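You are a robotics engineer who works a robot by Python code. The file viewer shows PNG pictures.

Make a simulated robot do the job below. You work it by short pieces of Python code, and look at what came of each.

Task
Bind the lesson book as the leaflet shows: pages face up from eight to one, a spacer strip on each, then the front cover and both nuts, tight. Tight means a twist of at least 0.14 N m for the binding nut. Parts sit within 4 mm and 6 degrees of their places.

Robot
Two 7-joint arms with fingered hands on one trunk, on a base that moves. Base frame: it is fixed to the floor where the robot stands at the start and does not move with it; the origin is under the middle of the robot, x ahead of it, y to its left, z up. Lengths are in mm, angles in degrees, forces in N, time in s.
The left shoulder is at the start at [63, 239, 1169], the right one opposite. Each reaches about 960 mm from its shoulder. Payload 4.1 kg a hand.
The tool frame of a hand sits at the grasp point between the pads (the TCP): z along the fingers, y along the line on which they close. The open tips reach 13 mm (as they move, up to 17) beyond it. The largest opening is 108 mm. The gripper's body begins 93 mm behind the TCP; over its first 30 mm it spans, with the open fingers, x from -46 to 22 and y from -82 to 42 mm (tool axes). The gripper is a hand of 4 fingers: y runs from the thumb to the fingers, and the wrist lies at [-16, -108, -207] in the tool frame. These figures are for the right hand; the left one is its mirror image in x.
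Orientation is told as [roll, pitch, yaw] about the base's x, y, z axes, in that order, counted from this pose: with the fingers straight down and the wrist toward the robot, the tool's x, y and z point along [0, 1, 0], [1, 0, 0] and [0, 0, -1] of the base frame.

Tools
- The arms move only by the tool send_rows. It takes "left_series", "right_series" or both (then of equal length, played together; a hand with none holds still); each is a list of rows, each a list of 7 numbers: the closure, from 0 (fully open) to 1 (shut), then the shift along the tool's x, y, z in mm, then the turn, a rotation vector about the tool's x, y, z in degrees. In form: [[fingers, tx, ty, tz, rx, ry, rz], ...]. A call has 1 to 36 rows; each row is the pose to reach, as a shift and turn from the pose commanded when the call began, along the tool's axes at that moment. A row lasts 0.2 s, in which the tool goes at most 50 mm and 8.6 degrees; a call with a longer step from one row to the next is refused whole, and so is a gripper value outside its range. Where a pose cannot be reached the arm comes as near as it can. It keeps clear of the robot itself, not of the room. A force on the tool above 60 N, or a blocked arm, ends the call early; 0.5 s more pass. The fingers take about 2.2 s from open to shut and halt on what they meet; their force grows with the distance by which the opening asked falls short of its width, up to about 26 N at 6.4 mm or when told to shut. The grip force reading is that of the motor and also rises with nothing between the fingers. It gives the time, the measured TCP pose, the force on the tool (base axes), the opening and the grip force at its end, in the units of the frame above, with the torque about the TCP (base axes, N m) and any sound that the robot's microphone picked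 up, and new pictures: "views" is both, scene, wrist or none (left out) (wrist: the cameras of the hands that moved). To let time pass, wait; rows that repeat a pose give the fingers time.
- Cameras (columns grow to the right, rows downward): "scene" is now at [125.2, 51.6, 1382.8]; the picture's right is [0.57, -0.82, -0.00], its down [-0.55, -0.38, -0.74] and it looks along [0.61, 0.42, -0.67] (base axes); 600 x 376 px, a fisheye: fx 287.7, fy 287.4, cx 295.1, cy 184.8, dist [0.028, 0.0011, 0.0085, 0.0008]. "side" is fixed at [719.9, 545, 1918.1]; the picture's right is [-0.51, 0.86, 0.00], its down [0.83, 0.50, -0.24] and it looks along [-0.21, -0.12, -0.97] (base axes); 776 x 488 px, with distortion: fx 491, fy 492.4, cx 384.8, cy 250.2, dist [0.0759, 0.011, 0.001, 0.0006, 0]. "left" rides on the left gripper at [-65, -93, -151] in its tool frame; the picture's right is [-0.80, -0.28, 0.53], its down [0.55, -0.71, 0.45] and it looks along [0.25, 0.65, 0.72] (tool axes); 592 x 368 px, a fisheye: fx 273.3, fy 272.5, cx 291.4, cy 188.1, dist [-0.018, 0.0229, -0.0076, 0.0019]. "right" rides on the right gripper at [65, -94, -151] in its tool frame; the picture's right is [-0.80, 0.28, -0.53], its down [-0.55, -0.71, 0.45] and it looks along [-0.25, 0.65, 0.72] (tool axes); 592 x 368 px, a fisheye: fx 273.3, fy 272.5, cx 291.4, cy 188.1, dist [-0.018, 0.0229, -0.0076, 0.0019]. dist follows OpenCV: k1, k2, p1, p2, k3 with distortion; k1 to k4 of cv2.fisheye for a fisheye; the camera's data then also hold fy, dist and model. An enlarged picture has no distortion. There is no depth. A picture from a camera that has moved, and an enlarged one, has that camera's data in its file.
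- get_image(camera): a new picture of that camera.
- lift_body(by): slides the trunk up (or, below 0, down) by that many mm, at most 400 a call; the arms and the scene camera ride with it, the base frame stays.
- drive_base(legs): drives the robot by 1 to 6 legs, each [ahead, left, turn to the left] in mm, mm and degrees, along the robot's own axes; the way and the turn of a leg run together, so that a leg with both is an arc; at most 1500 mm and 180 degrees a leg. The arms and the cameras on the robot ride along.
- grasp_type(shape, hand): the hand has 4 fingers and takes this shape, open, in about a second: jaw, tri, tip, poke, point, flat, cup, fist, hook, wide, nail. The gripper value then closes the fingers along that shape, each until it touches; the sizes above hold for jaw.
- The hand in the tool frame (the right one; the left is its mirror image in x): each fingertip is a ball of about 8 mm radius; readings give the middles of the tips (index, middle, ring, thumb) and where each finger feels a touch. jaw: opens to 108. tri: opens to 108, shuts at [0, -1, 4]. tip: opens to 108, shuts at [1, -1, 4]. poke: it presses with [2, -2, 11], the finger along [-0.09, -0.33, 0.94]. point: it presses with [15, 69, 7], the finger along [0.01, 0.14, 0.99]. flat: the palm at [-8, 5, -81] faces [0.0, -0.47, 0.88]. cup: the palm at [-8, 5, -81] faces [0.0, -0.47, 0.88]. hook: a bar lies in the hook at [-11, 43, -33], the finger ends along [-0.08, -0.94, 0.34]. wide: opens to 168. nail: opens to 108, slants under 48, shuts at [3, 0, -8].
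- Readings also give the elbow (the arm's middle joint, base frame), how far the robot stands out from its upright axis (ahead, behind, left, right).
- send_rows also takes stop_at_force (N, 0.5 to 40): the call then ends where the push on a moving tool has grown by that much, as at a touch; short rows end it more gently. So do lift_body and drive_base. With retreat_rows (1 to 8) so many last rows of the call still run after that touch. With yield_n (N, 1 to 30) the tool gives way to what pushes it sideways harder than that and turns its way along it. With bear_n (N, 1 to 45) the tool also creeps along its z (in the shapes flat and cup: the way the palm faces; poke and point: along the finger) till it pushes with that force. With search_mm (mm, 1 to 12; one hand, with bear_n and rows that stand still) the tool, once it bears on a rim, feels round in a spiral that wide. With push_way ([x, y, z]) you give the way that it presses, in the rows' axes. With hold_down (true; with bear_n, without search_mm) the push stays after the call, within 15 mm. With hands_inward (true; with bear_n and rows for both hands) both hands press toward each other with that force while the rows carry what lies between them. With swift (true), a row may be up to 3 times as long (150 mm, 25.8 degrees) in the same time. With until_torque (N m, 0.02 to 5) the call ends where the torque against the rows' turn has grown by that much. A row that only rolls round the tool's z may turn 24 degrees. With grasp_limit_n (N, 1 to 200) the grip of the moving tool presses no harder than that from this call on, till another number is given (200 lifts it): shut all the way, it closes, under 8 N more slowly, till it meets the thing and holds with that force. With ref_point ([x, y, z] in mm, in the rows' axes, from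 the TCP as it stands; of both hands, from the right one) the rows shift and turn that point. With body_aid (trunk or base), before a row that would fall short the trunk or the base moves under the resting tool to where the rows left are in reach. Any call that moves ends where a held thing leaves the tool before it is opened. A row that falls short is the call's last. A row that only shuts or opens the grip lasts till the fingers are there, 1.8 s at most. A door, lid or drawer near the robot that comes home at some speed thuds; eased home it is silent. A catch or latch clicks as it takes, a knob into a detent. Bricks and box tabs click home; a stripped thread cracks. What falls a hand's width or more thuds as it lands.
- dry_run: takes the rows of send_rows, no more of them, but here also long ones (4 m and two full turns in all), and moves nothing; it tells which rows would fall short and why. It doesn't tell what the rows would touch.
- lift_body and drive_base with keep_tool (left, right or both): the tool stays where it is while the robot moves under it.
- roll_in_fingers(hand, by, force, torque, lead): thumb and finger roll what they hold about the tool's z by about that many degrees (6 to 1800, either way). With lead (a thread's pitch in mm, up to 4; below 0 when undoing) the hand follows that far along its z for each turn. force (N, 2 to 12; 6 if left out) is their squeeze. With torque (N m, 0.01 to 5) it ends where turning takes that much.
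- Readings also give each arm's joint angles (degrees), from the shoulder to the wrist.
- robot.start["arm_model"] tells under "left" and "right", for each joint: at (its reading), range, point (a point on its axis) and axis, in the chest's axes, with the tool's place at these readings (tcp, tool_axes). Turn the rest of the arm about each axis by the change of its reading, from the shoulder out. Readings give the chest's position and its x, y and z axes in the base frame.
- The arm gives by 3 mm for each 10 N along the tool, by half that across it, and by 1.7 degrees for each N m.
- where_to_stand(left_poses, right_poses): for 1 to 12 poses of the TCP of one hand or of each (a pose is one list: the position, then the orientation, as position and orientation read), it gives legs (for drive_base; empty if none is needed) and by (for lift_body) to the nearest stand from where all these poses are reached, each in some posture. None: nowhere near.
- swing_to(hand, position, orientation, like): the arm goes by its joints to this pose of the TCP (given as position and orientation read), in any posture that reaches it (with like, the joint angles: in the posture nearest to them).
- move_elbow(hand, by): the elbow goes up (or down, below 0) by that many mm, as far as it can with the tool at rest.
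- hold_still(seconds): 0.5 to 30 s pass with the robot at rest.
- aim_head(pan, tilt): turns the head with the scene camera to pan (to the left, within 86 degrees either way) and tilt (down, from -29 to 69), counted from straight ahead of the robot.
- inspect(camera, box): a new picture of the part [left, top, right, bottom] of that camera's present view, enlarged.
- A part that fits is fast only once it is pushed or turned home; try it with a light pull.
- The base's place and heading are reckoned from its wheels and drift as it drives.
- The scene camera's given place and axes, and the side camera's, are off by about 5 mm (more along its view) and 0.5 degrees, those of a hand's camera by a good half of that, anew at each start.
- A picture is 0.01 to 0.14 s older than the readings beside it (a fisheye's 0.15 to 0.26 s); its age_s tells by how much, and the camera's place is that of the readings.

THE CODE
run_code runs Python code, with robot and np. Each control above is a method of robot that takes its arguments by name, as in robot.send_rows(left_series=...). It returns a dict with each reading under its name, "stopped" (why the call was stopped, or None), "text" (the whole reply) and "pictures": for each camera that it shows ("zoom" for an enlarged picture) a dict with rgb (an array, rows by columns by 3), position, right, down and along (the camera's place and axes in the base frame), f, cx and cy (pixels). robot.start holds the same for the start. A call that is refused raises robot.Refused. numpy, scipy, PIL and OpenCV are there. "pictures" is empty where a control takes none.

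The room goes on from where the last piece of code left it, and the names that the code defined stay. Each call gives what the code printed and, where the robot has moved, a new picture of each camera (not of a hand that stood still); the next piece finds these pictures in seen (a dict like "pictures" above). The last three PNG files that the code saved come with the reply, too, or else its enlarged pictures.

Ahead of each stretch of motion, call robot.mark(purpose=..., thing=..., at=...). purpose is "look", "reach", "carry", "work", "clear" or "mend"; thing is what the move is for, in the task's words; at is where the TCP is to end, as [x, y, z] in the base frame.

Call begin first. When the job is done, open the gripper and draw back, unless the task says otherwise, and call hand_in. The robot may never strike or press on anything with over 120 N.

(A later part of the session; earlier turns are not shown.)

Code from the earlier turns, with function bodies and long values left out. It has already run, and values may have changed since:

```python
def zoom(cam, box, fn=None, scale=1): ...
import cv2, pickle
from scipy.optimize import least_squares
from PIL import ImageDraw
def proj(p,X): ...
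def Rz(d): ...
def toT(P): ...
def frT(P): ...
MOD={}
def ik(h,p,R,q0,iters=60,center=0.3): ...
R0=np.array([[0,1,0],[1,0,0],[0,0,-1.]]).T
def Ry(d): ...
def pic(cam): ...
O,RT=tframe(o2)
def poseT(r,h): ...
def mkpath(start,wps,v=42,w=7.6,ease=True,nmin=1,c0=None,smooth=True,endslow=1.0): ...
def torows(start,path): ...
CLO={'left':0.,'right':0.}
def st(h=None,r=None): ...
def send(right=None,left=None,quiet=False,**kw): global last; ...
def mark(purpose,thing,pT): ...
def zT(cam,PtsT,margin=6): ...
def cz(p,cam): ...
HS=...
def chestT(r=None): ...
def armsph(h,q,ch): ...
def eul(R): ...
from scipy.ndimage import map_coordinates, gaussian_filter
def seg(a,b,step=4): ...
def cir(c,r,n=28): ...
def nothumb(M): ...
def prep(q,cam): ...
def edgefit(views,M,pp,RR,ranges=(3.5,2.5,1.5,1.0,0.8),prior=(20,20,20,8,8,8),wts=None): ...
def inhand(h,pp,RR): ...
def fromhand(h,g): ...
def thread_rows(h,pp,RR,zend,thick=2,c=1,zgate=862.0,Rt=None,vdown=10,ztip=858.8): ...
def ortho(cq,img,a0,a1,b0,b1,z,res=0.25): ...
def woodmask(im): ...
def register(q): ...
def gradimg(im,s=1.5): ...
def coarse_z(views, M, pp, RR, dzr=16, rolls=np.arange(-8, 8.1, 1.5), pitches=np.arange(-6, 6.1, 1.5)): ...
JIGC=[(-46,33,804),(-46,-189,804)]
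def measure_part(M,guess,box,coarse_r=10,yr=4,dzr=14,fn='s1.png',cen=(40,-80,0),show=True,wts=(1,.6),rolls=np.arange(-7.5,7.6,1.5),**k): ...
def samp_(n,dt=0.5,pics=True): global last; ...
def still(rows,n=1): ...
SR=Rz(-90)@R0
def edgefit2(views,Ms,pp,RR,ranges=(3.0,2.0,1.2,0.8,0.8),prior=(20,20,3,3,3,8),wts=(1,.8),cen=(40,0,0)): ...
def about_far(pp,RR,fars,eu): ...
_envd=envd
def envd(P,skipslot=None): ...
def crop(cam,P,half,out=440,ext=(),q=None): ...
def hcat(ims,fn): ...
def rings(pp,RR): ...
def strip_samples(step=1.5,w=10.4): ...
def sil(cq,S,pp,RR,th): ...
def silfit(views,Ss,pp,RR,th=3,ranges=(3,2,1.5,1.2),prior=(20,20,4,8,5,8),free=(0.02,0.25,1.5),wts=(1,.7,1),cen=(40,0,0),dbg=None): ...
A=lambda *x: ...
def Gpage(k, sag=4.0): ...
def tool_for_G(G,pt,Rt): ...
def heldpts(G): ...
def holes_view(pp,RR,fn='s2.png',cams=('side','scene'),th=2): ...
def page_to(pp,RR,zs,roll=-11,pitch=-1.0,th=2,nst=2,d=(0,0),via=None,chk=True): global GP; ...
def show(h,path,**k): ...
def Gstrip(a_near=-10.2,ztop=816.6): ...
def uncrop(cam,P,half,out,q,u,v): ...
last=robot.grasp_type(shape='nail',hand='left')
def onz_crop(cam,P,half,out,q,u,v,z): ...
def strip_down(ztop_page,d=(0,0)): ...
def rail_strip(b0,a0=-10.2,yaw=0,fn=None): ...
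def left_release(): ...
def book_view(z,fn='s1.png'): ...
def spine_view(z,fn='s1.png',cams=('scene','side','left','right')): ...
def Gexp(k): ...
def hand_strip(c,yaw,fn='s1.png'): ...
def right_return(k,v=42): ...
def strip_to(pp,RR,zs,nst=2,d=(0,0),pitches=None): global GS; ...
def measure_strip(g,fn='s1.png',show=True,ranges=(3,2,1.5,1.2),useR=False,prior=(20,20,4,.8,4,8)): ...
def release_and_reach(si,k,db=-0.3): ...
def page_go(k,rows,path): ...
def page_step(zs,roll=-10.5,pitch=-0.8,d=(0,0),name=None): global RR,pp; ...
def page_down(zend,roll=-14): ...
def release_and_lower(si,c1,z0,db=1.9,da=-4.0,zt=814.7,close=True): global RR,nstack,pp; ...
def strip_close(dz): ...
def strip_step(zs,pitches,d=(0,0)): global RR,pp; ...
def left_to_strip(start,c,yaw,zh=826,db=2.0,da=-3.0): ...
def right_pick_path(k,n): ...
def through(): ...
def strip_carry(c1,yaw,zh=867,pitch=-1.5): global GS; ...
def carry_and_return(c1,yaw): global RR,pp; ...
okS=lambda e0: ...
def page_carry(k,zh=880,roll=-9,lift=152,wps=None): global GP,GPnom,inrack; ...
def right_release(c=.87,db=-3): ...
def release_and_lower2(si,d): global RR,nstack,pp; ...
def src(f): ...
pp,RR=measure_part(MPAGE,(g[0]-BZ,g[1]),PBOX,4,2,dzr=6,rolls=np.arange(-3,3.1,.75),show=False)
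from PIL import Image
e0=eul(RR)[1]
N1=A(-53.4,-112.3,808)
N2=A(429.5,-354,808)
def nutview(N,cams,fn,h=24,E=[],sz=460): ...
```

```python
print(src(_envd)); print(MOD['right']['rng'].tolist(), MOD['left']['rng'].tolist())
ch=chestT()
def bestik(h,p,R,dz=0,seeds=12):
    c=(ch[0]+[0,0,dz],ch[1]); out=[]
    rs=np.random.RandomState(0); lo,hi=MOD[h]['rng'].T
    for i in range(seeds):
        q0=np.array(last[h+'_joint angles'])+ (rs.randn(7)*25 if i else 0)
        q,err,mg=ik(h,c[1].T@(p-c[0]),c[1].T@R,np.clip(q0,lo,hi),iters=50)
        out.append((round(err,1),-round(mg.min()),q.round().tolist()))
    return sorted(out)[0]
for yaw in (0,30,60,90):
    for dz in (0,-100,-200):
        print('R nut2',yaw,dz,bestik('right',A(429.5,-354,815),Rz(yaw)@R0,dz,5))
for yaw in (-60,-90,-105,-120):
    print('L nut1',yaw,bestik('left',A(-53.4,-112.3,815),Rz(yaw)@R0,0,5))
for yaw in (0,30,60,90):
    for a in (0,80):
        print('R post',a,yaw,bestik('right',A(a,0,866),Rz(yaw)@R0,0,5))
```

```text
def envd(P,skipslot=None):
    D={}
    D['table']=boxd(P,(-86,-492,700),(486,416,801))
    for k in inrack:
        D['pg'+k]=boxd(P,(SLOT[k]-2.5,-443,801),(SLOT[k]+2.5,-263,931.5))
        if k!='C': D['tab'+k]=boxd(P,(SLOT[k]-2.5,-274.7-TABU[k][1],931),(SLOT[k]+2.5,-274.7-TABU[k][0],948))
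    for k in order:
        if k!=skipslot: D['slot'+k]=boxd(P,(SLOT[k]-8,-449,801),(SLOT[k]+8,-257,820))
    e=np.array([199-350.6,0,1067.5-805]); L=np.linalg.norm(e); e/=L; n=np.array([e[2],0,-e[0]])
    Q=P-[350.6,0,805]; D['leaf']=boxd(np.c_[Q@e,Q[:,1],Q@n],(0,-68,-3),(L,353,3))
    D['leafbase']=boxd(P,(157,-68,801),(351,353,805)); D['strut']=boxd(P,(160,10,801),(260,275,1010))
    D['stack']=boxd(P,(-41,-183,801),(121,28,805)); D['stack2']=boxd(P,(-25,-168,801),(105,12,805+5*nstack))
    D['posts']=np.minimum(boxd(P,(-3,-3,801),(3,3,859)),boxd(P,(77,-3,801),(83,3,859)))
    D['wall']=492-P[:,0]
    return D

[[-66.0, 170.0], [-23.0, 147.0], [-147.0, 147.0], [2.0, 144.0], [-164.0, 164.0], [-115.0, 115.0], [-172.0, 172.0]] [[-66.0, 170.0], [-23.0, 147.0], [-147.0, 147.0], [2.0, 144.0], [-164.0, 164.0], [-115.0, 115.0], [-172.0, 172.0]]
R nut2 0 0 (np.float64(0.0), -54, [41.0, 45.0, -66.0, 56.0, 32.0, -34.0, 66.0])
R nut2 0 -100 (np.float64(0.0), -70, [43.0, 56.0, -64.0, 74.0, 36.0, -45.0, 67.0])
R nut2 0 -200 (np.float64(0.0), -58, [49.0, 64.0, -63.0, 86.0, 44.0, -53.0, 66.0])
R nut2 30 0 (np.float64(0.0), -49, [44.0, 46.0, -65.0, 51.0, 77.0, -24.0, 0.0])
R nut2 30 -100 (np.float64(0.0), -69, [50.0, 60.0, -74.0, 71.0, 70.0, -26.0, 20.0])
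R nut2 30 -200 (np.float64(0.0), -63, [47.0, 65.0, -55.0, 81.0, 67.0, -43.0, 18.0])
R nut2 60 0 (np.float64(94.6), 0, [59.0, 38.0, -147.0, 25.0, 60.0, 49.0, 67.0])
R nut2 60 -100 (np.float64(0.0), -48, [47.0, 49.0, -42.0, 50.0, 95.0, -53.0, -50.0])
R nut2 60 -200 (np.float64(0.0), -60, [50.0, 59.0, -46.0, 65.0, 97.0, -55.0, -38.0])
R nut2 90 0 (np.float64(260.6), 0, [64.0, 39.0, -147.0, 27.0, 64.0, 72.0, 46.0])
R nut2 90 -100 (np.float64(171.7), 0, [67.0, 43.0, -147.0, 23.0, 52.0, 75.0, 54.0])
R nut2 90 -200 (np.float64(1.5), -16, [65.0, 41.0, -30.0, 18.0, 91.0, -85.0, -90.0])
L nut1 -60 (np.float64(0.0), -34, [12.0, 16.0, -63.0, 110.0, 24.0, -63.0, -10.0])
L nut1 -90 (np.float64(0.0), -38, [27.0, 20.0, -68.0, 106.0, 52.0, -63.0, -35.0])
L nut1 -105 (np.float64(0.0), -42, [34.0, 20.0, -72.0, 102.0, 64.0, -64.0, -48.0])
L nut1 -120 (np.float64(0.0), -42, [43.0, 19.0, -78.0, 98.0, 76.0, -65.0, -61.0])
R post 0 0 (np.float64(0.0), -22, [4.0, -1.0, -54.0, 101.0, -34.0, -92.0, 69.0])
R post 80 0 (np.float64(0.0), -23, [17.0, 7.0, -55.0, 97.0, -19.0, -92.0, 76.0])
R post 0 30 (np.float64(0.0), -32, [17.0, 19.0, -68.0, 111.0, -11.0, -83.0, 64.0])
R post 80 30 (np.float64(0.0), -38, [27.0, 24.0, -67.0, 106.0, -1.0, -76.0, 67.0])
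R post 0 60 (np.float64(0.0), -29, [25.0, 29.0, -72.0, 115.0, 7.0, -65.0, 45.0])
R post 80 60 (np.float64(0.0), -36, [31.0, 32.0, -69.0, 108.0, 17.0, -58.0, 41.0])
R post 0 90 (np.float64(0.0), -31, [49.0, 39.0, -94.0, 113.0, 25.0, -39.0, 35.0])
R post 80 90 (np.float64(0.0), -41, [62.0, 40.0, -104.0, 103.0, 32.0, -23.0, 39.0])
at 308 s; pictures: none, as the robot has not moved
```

```python
def rectify(q,cam,pp,RR,xr=(-35,115),yr=(22,-178),s=4,z=0):
    X,Y=np.meshgrid(np.arange(xr[1],xr[0],-1/s),np.arange(yr[0],yr[1],-1/s),indexing='ij')
    P=np.c_[X.ravel(),Y.ravel(),np.full(X.size,z)]@RR.T+pp; uv=proj(cz(q,cam),frT(P)).astype(np.float32).reshape(*X.shape,2)
    return cv2.remap(q['rgb'],uv[...,0],uv[...,1],cv2.INTER_CUBIC)
Rrack=np.c_[A(0,0,1),A(0,1,0),A(-1,0,0)]; prack=A(176.3,-274.7,826.4)
CB=[(-25,12,0),(105,12,0),(-25,-168,0),(105,-168,0)]
MOUT=np.r_[seg((105,12,0),(105,-168,0)),seg((0,12,0),(105,12,0)),seg((0,-168,0),(105,-168,0)),cir((0,0,0),4,20),cir((80,0,0),4,20)]
qs,reg=register(zT('scene',np.r_[np.array(CB,float)@Rrack.T+prack,JIGC],5)); print(reg)
q1=zT('scene',np.array(CB,float)@Rrack.T+prack,6); q1=dict(q1); q1['position']=qs['position']
q2=zT('right',np.array(CB,float)@Rrack.T+prack,6)
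ims=[]
for q,cam in ((q1,'scene'),(q2,'right')):
    p1,R1,ql=edgefit([prep(q,cam)],MOUT,prack,Rrack,ranges=(3,2,1.2,.8),prior=(3,5,3,1,1,1)); print(cam,p1.round(1),eul(Rrack.T@R1).round(2),ql)
    im=Image.fromarray((255*(rectify(q,cam,p1,R1)/255.)**.6).astype(np.uint8)); d=ImageDraw.Draw(im)
    for x,y in MOUT[:,:2]: d.point(((22-y)*4,(115-x)*4),fill=(0,255,0))
    ims.append(im); 
    g=np.array(im).astype(float).mean(2); 
    row=g[(115-45)*4-8:(115-45)*4+8].mean(0); dg=np.gradient(gaussian_filter(row,1.5)); print(' label y edges',22-(150+dg[150:350].argmax())/4,22-(500+dg[500:700].argmin())/4)
    col=g[:,(22+50)*4:(22+54)*4].mean(1); dg=np.gradient(gaussian_filter(col,1.5)); print(' label top',115-(190+dg[190:300].argmax())/4)
hcat(ims,'s1.png')
```

```text
[[0.69, 0.83], [1.13, 1.04]]
scene [ 170.  -271.9  836.1] [ 0.55  1.44 -0.46] (0.08, 0.72)
 label y edges -50.75 -130.5
 label top 58.25
right [ 177.3 -274.   826.3] [ 0.03 -0.01 -0.16] (0.07, 0.76)
 label y edges -49.25 -129.75
 label top 60.5
at 308 s; pictures: s1.png
```

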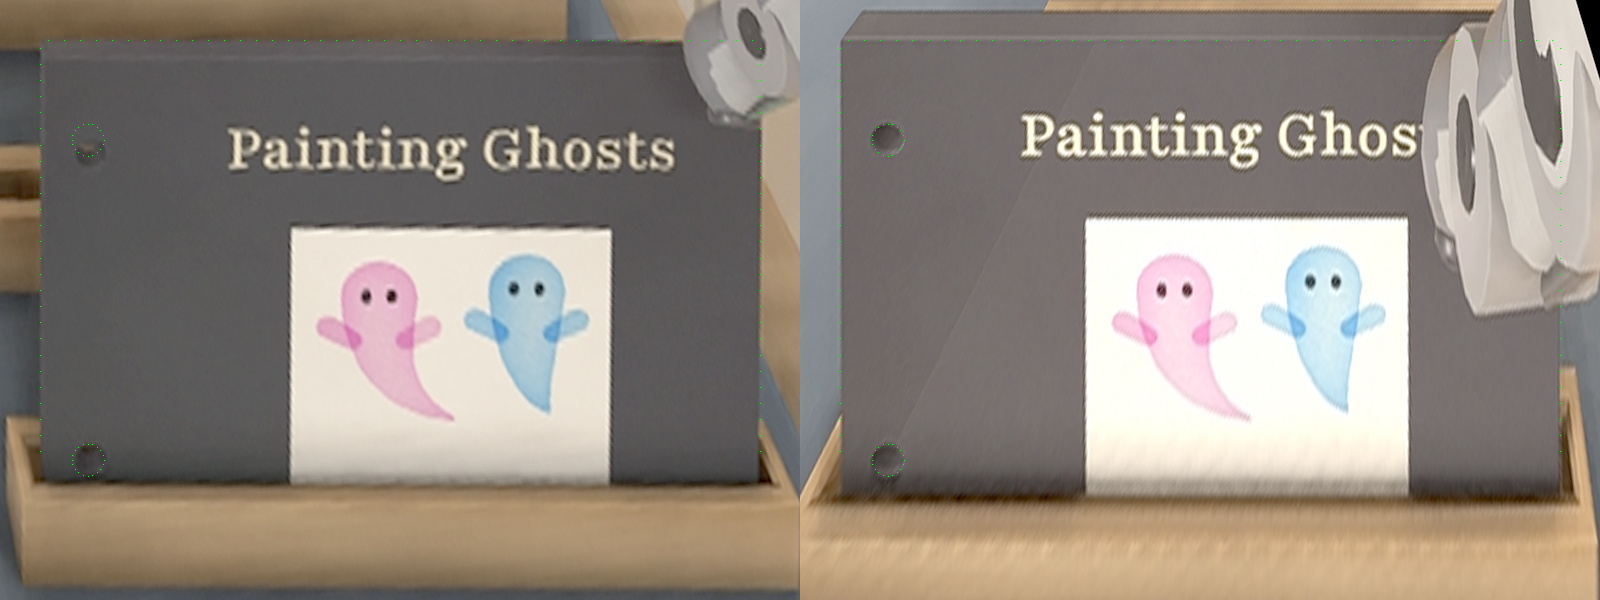

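```python
YL=-103
RN=Rz(YL)@R0
sL=poseT(last,'left'); p,R=sL
p1=p+[0,0.2,-1.4]
rel=[(p1,R,1),(p1,R,.76),(p1+[-1,0,1],R,.74),(p1+[-2,0,6],R,.74)]
pathL=rel+mkpath(rel[-1][:2],[(p1+[-4,-6,26],R,.74),(A(-25,-62,884),Rz(-7)@Ry(4)@SR,.74),(A(-53.4,-112.3,872),RN,.74)],c0=.74,v=30)
show('left',pathL)
k='C'; sR,pathR=right_pick_path('C',len(pathL)); print(len(pathL),len(pathR),pathR[-1][0])
print(robot.dry_run(left_series=torows(sL,pathL))['text'][:200])
```

```text
0 [ 36  2 850] [ 38 23 -55 91 78 -74 -48] hand -10 ('stack2', 1) held 99 
1 [ 36  2 850] [ 38 23 -56 91 79 -73 -47] hand -10 ('stack2', 1) held 99 
2 [ 35  2 851] [ 39 24 -57 91 79 -73 -47] hand -9 ('stack2', 1) held 99 
3 [ 34  2 856] [ 39 25 -57 92 80 -72 -46] hand -4 ('stack2', 1) held 99 
4 [ 33 -1 870] [ 40 26 -58 94 81 -72 -44] hand 10 ('stack2', 1) held 99 
5 [ 20 -18 880] [ 40 26 -60 99 79 -71 -41] hand 16 ('posts', 2) held 99 
6 [ -2 -38 883] [ 39 27 -62 104 76 -70 -40] hand 23 ('posts', 2) held 99 
7 [-22 -59 884] [ 39 27 -65 109 72 -69 -39] hand 25 ('stack2', 1) held 99 
8 [-39 -83 881] [ 38 25 -68 111 69 -67 -38] hand 23 ('stack2', 1) held 99 
9 [ -49 -102 876] [ 38 24 -71 111 66 -66 -38] hand 22 ('stack2', 1) held 99 
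10 [ -53 -112 872] [ 38 23 -72 111 65 -66 -38] hand 21 ('stack2', 1) held 99 

11 11 [ 180.6 -416.7  916.9]
every row is in reach
left fingertips at the last pose, as now bent (base frame): [[456.0, 390.0, 879.0], [465.0, 408.0, 934.0], [483.0, 412.0, 942.0], [453.0, 420.0, 880.0]]
at 308 s; pictures: scene, side
```

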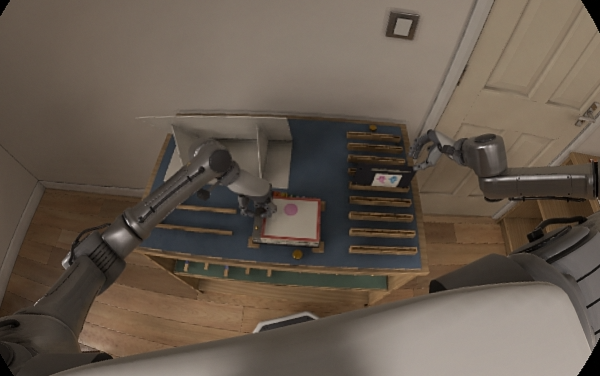

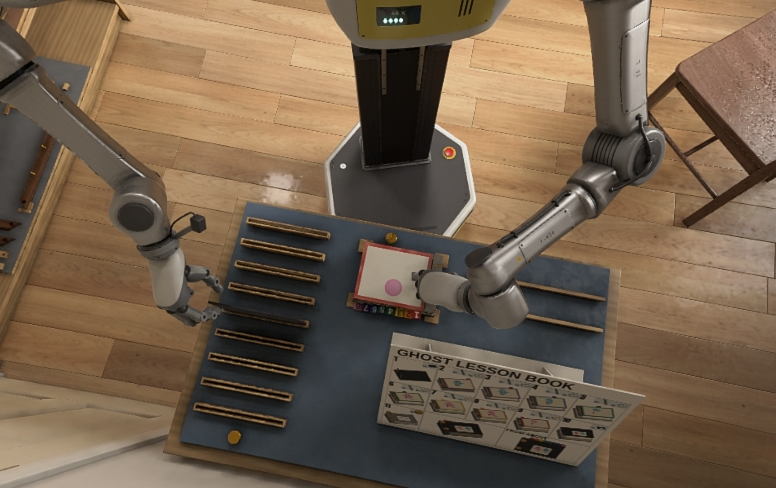

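```python
mark('reach','front cover',pathR[-1][0])
send(left=torows(sL,pathL),right=torows(sR,pathR))
spine_view(846.2,cams=('scene','side'))
```

```text
left T [ -53.  -113.8  873. ] ori [  -0.2   -0.3 -102.7] open 26.8 gf 0.1 F [-0.1 -0.1  0.3] tq [ 0.01 -0.    0.02] q [ 32.  19. -65. 111.  62. -74. -42.] tips [[-0.9, 22.3, -7.5], [9.6, -4.1, -51.0], [26.9, -6.5, -60.1], [-0.5, -22.9, -8.1]] {}
right T [ 180.6 -417.   917.6] ori [22.3 -0.3  0.3] open 0.0 gf 15.0 F [0.9 0.3 0.2] tq [ 0.01 -0.05  0.01] q [  5.  84. -56. 109. -12. -19. 127.] tips [[9.2, 4.3, 3.6], [-9.3, 5.0, 3.1], [-26.6, -7.3, -61.6], [0.6, -10.6, 3.0]] {'right_touch': [[8.8, 0.1, 3.9], [-8.3, -0.1, 3.5], None, [1.6, -3.5, 3.2]]}
t 311.2 stopped None chest z 1367.3 {}
at 311 s; pictures: scene, right, left, side, s1.png
```

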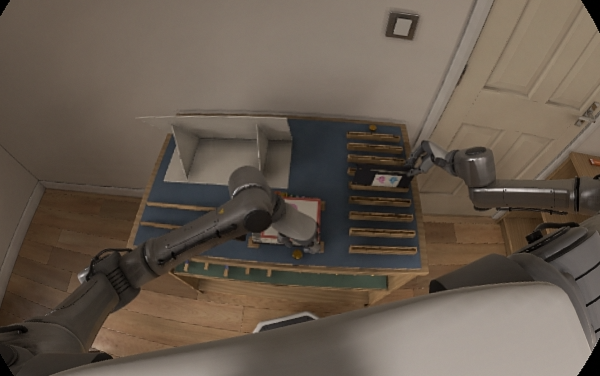

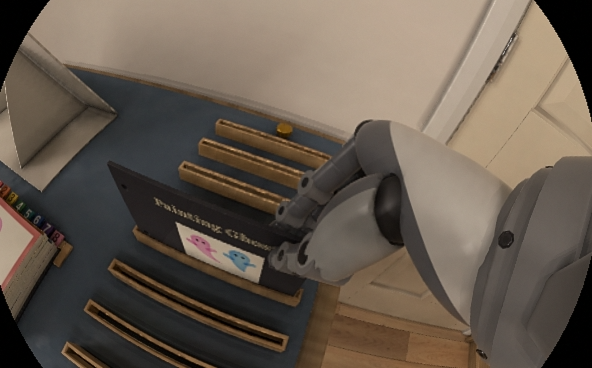

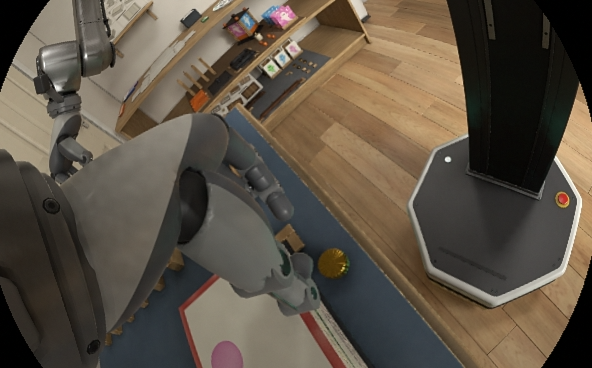

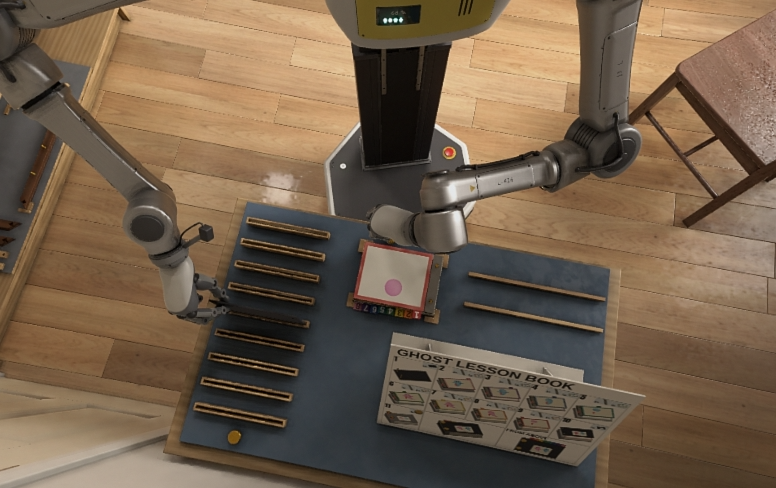

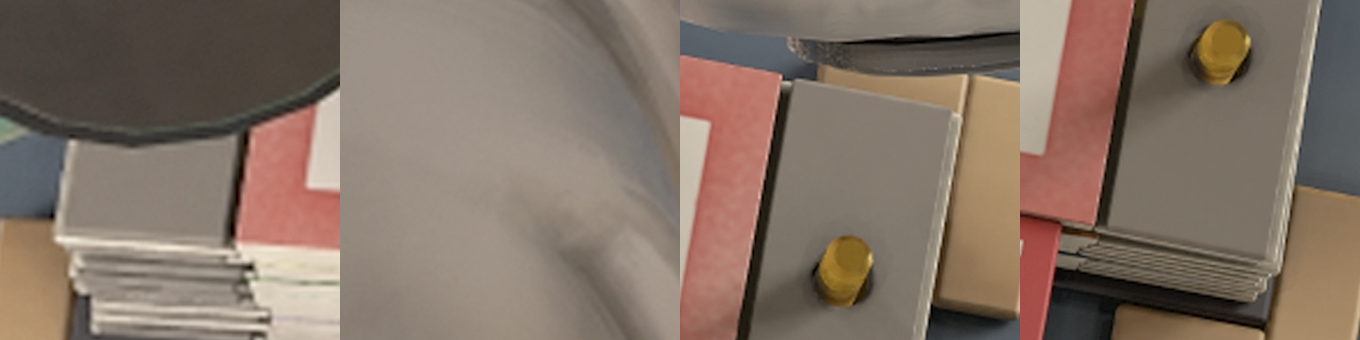

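```python
mark('reach','binding nut',A(-53.4,-112.3,815))
last=robot.grasp_type(shape='tip',hand='left'); CLO['left']=0; st('left')
def nutM(r=12.3,h=12.6):
    return cir((0,0,0),r,48)
def nutE(c,r=12.6,h=12.6): return [(cir(c,r,48),(0,255,0)),(cir(A(*c)-[0,0,h],r,48),(255,0,0))]
nutview(N1,('left','scene'),'s1.png',h=26,E=nutE((-53.4,-112.3,814.4)),sz=640)
```

```text
left T [ -53.  -113.6  873.1] ori [  -0.2   -0.3 -102.7] open 101.8 gf 0.0 F [-0.8 -0.5  0.8] tq [ 0.    0.   -0.03] q [ 32.  19. -65. 111.  62. -74. -42.] tips [[0.1, 58.1, 3.7], [9.6, -4.1, -51.0], [26.9, -6.5, -60.1], [7.2, -58.6, 2.4]] {}
t 312.1 stopped None chest z 1367.8 {}
at 312 s; pictures: scene, left, side, s1.png
```

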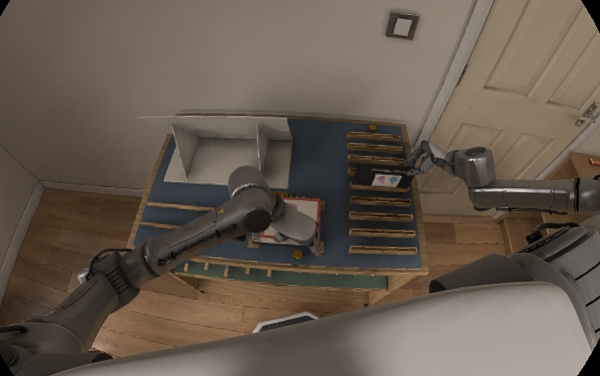

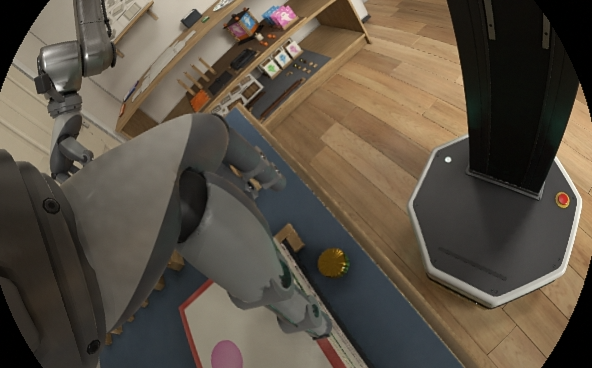

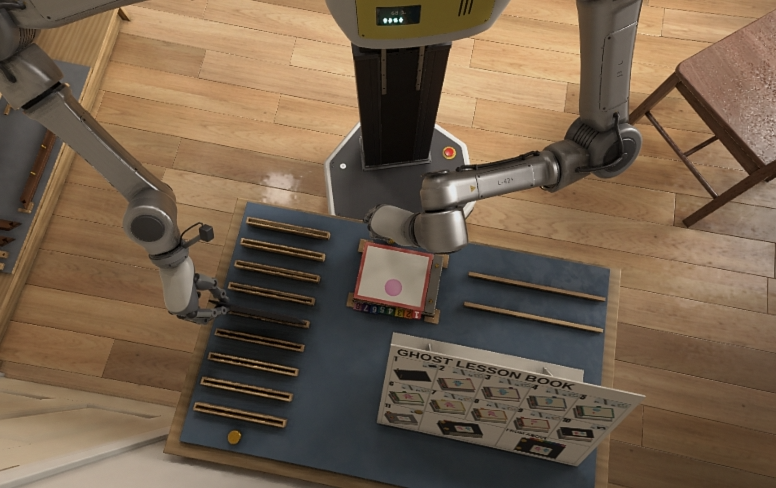

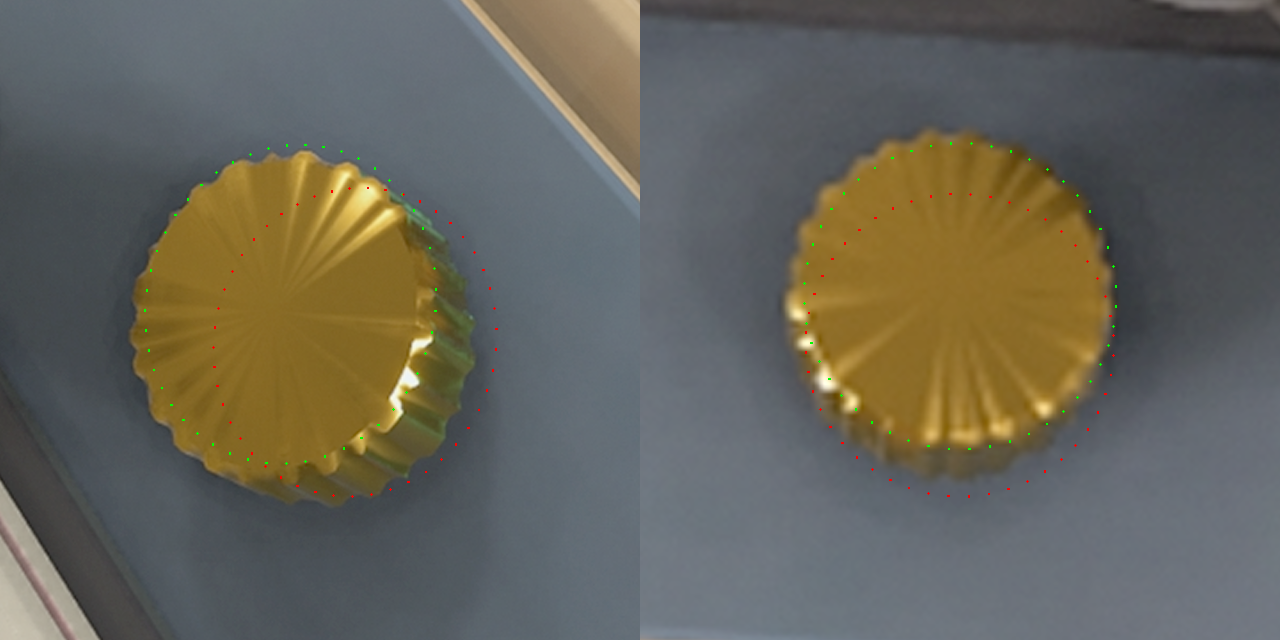

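```python
from scipy.spatial import ConvexHull
from scipy.ndimage import binary_fill_holes,binary_opening,binary_closing,label as _lab
def goldmask(rgb):
    f=gaussian_filter(rgb.astype(float),(1,1,0)); R,G,B=f[...,0],f[...,1],f[...,2]
    return ((np.maximum(R,G)-B)/(np.maximum(R,G)+B+12))
def nutedge(q,cam,c,thr=0.2,rad=19):
    cq=cz(q,cam); g=goldmask(q['rgb']); uv=proj(cq,frT(np.array(c,float)))[0]; sc=cq['f']/((frT(np.array(c,float))-cq['position'])@cq['along'])
    Y,X=np.mgrid[:g.shape[0],:g.shape[1]]
    m=(g>thr)&(np.hypot(X-uv[0],Y-uv[1])<rad*sc); m=binary_opening(binary_fill_holes(binary_closing(m,iterations=2)),iterations=2)
    L,n=_lab(m); m=L==np.bincount(L.ravel())[1:].argmax()+1
    cs,_=cv2.findContours(m.astype(np.uint8),cv2.RETR_EXTERNAL,cv2.CHAIN_APPROX_NONE); C=max(cs,key=len)[:,0].astype(float)
    return cq,C[::max(1,len(C)//140)],sc
def silres(cq,C,sc,c,r,h,Rn=np.eye(3)):
    P=np.r_[cir((0,0,0),r,72)[:,:3],cir((0,0,-h),r,72)[:,:3]]@Rn.T+c
    H=ConvexHull(proj(cq,frT(P))).equations
    return (C@H[:,:2].T+H[:,2]).max(1)/sc
ql=zT('left',[N1+A(da,db,dz) for da in(-22,22) for db in (-22,22) for dz in (-8,8)],2)
qs,reg=register(zT('scene',np.r_[[N1+A(-20,0,0)],JIGC],5)); print(reg)
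q1=dict(zT('scene',[N1+A(da,db,dz) for da in(-22,22) for db in (-22,22) for dz in (-8,8)],2)); q1['position']=qs['position']
D=[nutedge(ql,'left',N1),nutedge(q1,'scene',N1)]
for zb in (801,802,803,804):
    for d,nm in zip(D,('left','scene')):
        s=least_squares(lambda x:silres(*d,A(x[0],x[1],zb+x[3]),x[2],x[3]),[-53.4,-112.3,12.6,11],loss='soft_l1',f_scale=.3); print(zb,nm,s.x.round(2),np.std(s.fun).round(2))
print(poseT(last,'left')[0])
```

```text
[[0.23, 0.83]]
801 left [ -51.03 -114.65   13.13    8.43] 0.3
801 scene [ -50.51 -112.06   13.08    5.13] 0.27
802 left [ -51.23 -114.17   13.07    8.4 ] 0.3
802 scene [ -50.83 -112.08   13.06    5.12] 0.27
803 left [ -51.43 -113.68   13.01    8.36] 0.3
803 scene [ -51.15 -112.1    13.05    5.12] 0.27
804 left [ -51.62 -113.2    12.95    8.32] 0.3
804 scene [ -51.47 -112.12   13.03    5.11] 0.27
[ -53.02 -113.63  873.1 ]
at 314 s; pictures: 1429_zoom.png, 1431_zoom.png, 1433_zoom.png
```

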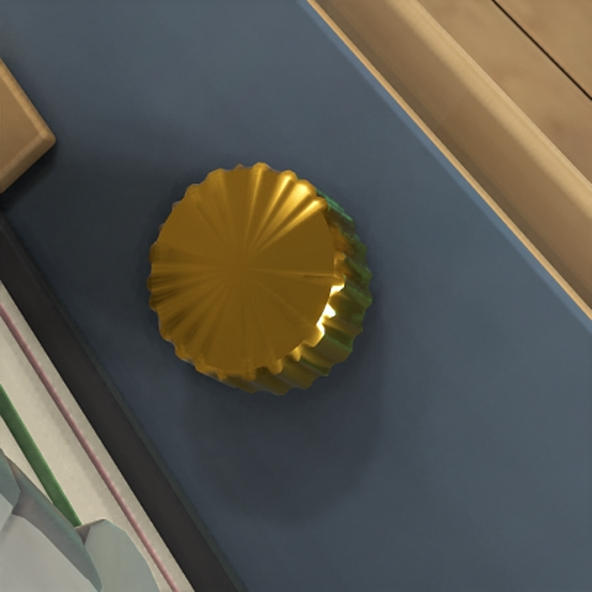

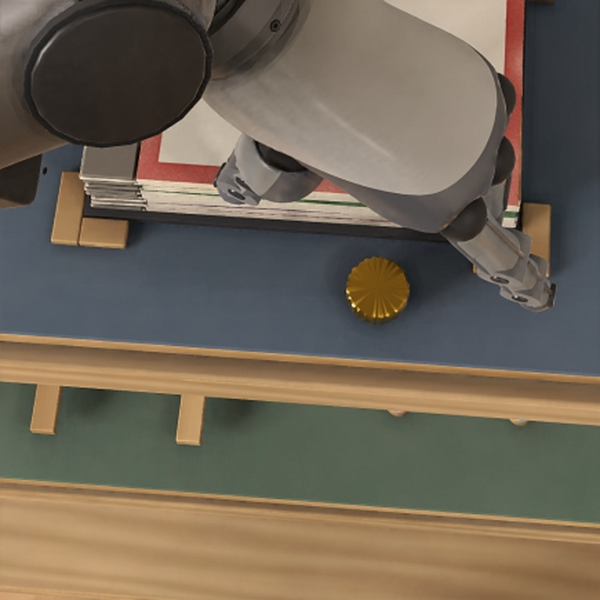

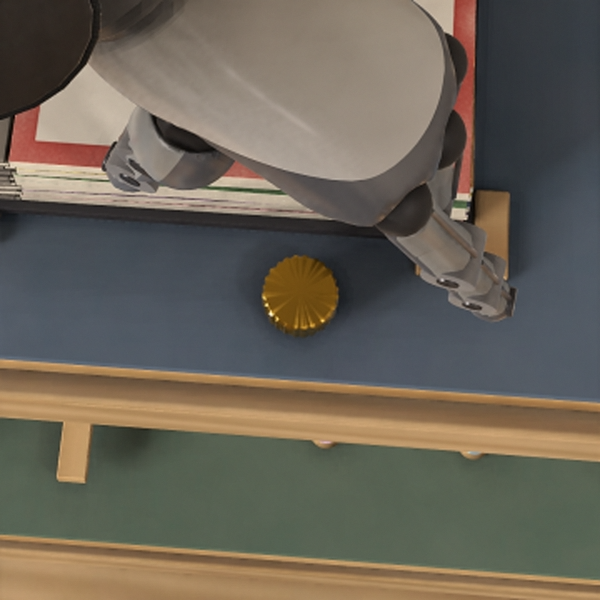

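```python
def handview(h,cams,c=(-20,10,-40),half=50,sz=640,fn='s1.png',sph=None):
    p,R=poseT(last,h); c=A(*c)*([-1,1,1] if h=='left' else 1); P=p+R@c; ims=[];qs={}
    tips=np.array(last[h+'_fingertips'])@R.T+p
    for cam in cams:
        q=zT(cam,[P+A(da,db,dz) for da in(-half,half) for db in (-half,half) for dz in (-10,10)],2); qs[cam]=q
        cq=cz(q,cam); v=(toT(cq['position'])-P); v/=np.linalg.norm(v); e1=np.cross(v,[0,0,1]); e1/=np.linalg.norm(e1); e2=np.cross(v,e1)
        t=np.linspace(0,6.283,40)[:,None]; E=[(np.concatenate([x+8*(np.cos(t)*e1+np.sin(t)*e2) for x in tips]),(255,0,0))]
        S=(HS[[7,8]] if sph is None else np.array(sph,float)).copy()
        if h=='left': S[:,0]*=-1
        E.append((np.concatenate([p+R@s[:3]+s[3]*(np.cos(t)*e1+np.sin(t)*e2) for s in S]),(0,255,0)))
        print(cam,'view dir in tool',(R.T@v).round(2))
        ims.append(crop(cam,P,half,sz,E,q))
    hcat(ims,fn); return qs
QH=handview('right',('left','scene','side'),sz=520)
```

```text
left view dir in tool [ 0.83 -0.53  0.18]
scene view dir in tool [ 0.63 -0.57 -0.53]
side view dir in tool [ 0.69  0.06 -0.72]
at 316 s; pictures: s1.png
```

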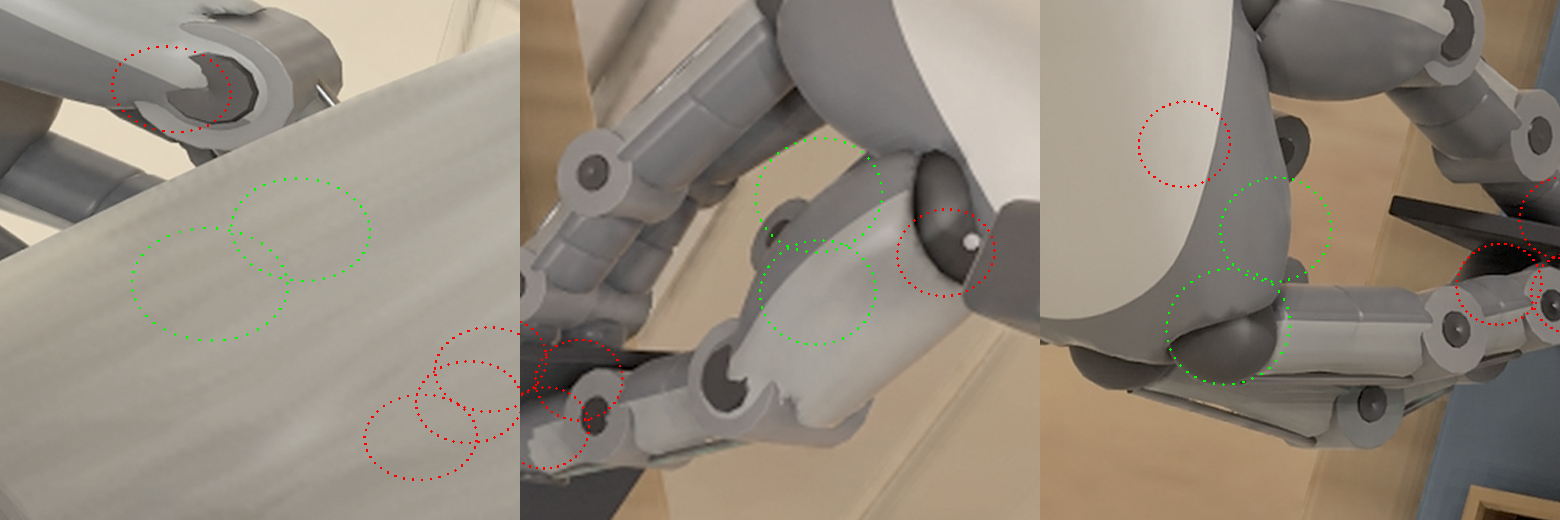

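```python
sL=poseT(last,'left'); p,R=sL; pe=A(-53.2,-112.6,822)
fs=[.03,.09,.18,.32,.52,.73,.9,1,1]; cs=[.15,.25,.35,.45,.55,.63,.65,.65,.65]
pathL=[(p+(pe-p)*f,RN,c) for f,c in zip(fs,cs)]
mark('reach','binding nut',pe); send(left=torows(sL,pathL))
def nut_in_hand(h,guess,fn='s1.png',cams=('scene',),r=13.05,hh=10.,zt=None,half=30):
    p,R=poseT(last,h); tips=np.array(last[h+'_fingertips'])[[0,3]]
    ql=zT(h,[guess+A(da,db,dz) for da in(-half,half) for db in (-half,half) for dz in (-10,5)],2)
    E=[(cir(guess,r,48),(0,255,0)),(cir(guess-[0,0,hh],r,48),(0,255,255)),(tips@R.T+p,(255,0,0))]
    ims=[crop(h,guess,half,620,E,ql)]+[crop(c,guess,half,620,E,zT(c,[guess+A(da,db,0) for da in(-half,half) for db in (-half,half)],2)) for c in cams]
    hcat(ims,fn); return ql
ql=nut_in_hand('left',A(-52.8,-112.3,812.5))
```

```text
left T [ -53.  -113.9  821.7] ori [  -0.    -0.2 -103.2] open 41.0 gf 3.5 F [-0.9 -0.7 -0.3] tq [ 0.02 -0.02  0.01] q [ 29.  18. -67. 104.  60. -69. -48.] tips [[-0.1, 25.0, 3.7], [10.3, -4.1, -52.7], [27.1, -7.2, -61.2], [2.3, -27.5, 2.1]] {}
t 318.8 stopped None chest z 1369.0 {}
at 319 s; pictures: scene, left, side, s1.png
```

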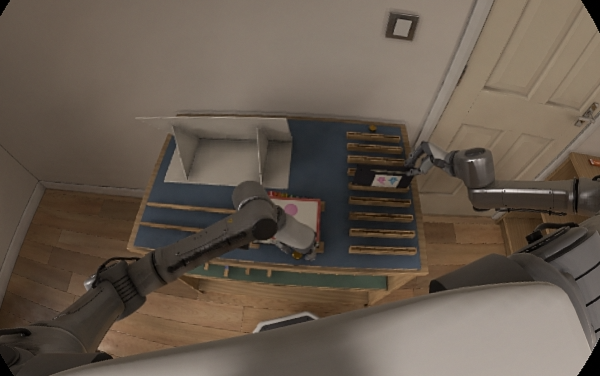

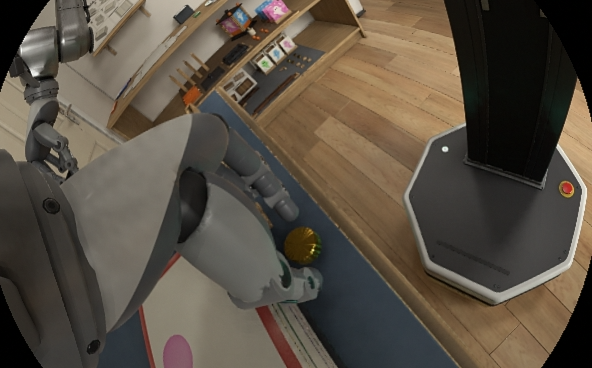

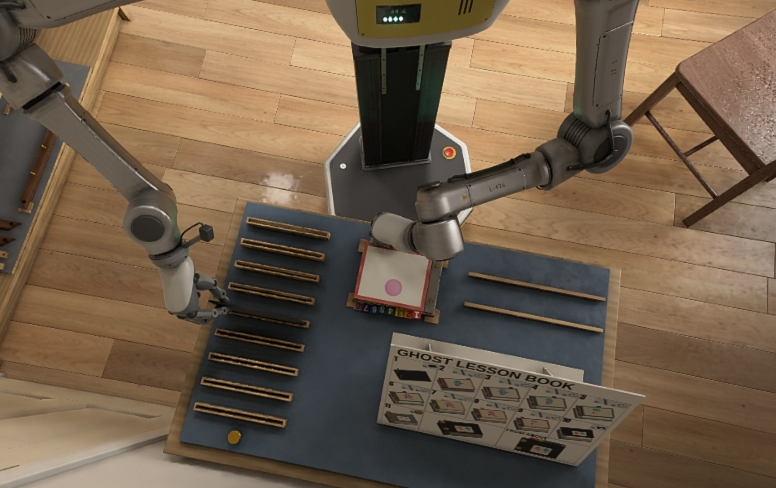

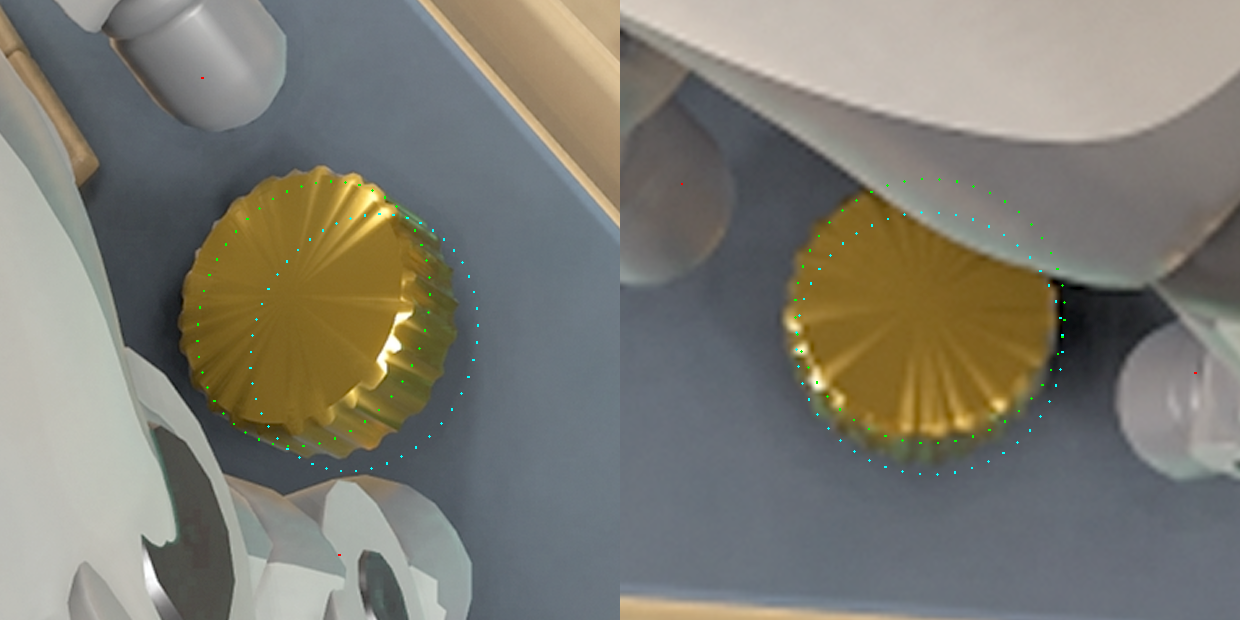

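```python
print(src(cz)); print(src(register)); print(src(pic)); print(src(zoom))
p,R=poseT(last,'left')
for q in (seen['left'],ql):
    cq=cz(q,'left'); print('cam in tool',(R.T@(toT(cq['position'])-p)).round(2),(R.T@RT.T@cq['along']).round(4))
print({k_:v for k_,v in robot.start['pictures']['left'].items() if k_!='rgb'})
```

```text
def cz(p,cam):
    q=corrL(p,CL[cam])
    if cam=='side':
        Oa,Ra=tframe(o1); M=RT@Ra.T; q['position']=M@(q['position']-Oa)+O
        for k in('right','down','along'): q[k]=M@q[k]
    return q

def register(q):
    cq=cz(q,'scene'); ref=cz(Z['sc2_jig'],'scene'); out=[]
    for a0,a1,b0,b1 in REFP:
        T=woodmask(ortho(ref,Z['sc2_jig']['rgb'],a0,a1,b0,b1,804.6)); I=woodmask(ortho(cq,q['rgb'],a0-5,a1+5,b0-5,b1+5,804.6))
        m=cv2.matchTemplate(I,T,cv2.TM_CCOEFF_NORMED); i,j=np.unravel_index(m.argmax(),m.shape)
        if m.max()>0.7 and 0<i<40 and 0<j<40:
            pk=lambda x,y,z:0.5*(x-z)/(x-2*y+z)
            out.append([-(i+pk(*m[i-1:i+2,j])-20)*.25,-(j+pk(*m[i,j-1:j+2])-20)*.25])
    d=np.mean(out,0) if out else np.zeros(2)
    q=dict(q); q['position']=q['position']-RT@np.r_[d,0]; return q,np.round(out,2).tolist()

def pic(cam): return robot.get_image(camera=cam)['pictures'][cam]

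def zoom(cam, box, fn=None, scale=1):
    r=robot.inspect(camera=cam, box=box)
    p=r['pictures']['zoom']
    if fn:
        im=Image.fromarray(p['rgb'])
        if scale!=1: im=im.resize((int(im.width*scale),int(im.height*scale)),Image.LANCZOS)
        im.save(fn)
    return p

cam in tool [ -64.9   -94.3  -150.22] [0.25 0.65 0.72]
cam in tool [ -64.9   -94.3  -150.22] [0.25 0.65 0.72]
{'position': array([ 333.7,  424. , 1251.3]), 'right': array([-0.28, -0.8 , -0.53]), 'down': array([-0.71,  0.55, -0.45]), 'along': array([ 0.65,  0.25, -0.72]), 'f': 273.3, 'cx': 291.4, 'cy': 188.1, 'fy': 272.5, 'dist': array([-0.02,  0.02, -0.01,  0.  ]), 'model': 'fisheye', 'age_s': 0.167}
at 319 s; pictures: none, as the robot has not moved
```

```python
CAMT={'left':A(-65,-93,-151),'right':A(65,-94,-151)}
def handq(h,q):
    p,R=poseT(last,h); q=dict(q); q['position']=frT(p+R@CAMT[h]); return q
def topfit(q,cam,c,zs,r=13.0,hh=10.):
    d=nutedge(q,cam,c); out=[]
    for z in zs:
        f=lambda x:silres(*d,A(x[0],x[1],z),r,hh)
        s=least_squares(f,c[:2],loss='cauchy',f_scale=.25); out.append((A(*s.x,z),np.median(np.abs(s.fun))))
    return out
qh=handq('left',ql)
for c,e in topfit(qh,'left',A(-53.4,-112.3,814.4),(813,814.5,816)): print(c.round(2),round(e,2),'in tool',(R.T@(c-p)).round(2))
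tips=np.array(last['left_fingertips'])[[0,3]]@R.T+p
v=toT(qh['position'])-tips[0]; v/=np.linalg.norm(v); e1=np.cross(v,[0,0,1]); e1/=np.linalg.norm(e1); e2=np.cross(v,e1); t=np.linspace(0,6.283,60)[:,None]
c=topfit(qh,'left',A(-53.4,-112.3,814.4),(814.5,))[0][0]
E=[(cir(c,13,48),(0,255,0)),(cir(c-[0,0,10],13,48),(0,255,255)),(np.concatenate([x+8*(np.cos(t)*e1+np.sin(t)*e2) for x in tips]),(255,0,0))]
qs,reg=register(zT('scene',np.r_[[N1+A(-20,0,0)],JIGC],5)); print(reg)
q1=dict(zT('scene',[N1+A(da,db,dz) for da in(-38,38) for db in (-38,38) for dz in (-8,8)],2)); q1['position']=qs['position']
E2=[(cir((-53.4,-112.3,814.4),13,48),(0,255,0)),(np.concatenate([cir(x,8,40) for x in tips]),(255,0,0))]
hcat([crop('left',c+[0,0,2],36,720,E,qh),crop('scene',c,38,720,E2,q1)],'s1.png')
```

```text
[ -52.11 -115.33  813.  ] 0.2 in tool [1.2 1.2 8.7]
[ -52.57 -114.36  814.5 ] 0.29 in tool [0.54 0.37 7.2 ]
[ -52.91 -113.63  816.  ] 0.39 in tool [ 0.03 -0.26  5.7 ]
[[0.21, 0.74], [0.69, 0.65]]
at 319 s; pictures: s1.png
```

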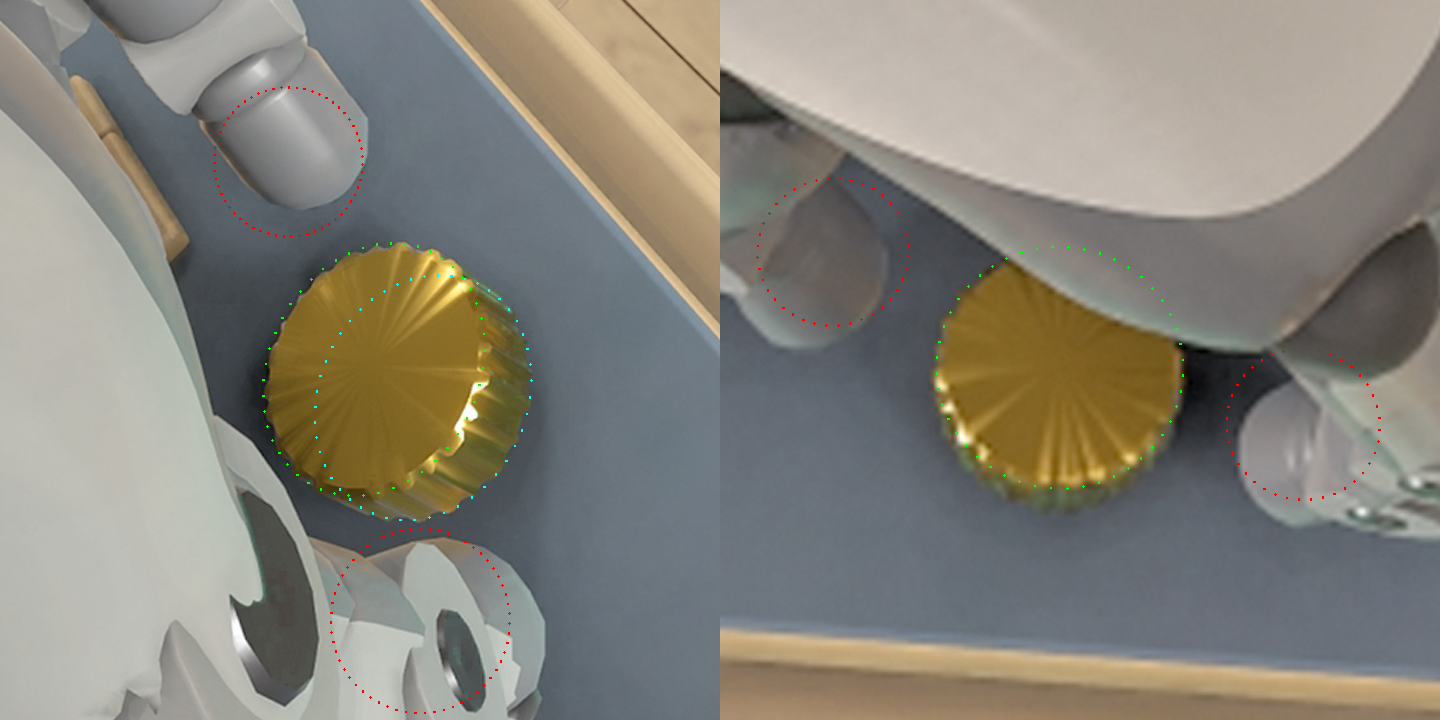

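```python
sL=poseT(last,'left'); p,R=sL; d=R@A(1.5,0,0)+[0,0,-7.8]
pathL=[(p+d*[f,f,g],R,c) for f,g,c in ((.7,.35,.66),(1,.75,.68),(1,1,.69))]
mark('reach','binding nut',p+d); send(left=torows(sL,pathL),stop_at_force=3)
if not last['stopped']:
    send(left=[[1,0,0,0,0,0,0]]*2,grasp_limit_n=10)
p,R=poseT(last,'left')
ql=nut_in_hand('left',A(-53.4,-112.3,814.4))
```

```text
left T [ -51.3 -111.1  815.9] ori [   0.    -0.3 -103.2] open 32.4 gf 0.0 F [-0.3 -0.1  2.4] tq [-0.03  0.   -0.03] q [ 29.  18. -67. 102.  60. -69. -49.] tips [[-0.8, 24.1, 4.0], [9.2, -4.4, -50.9], [27.1, -8.3, -60.3], [1.5, -24.6, 3.4]] {'left_touch': [[-4.4, 25.5, 13.3], None, [34.8, 25.5, -30.1], None]}
t 320.3 stopped stopped in row 3 (left hand): the force on the tool changed by as much as was asked; the commanded pose now lies on the row's line, as far along as the tool got chest z 1369.0 {}
at 320 s; pictures: scene, left, side, s1.png
```

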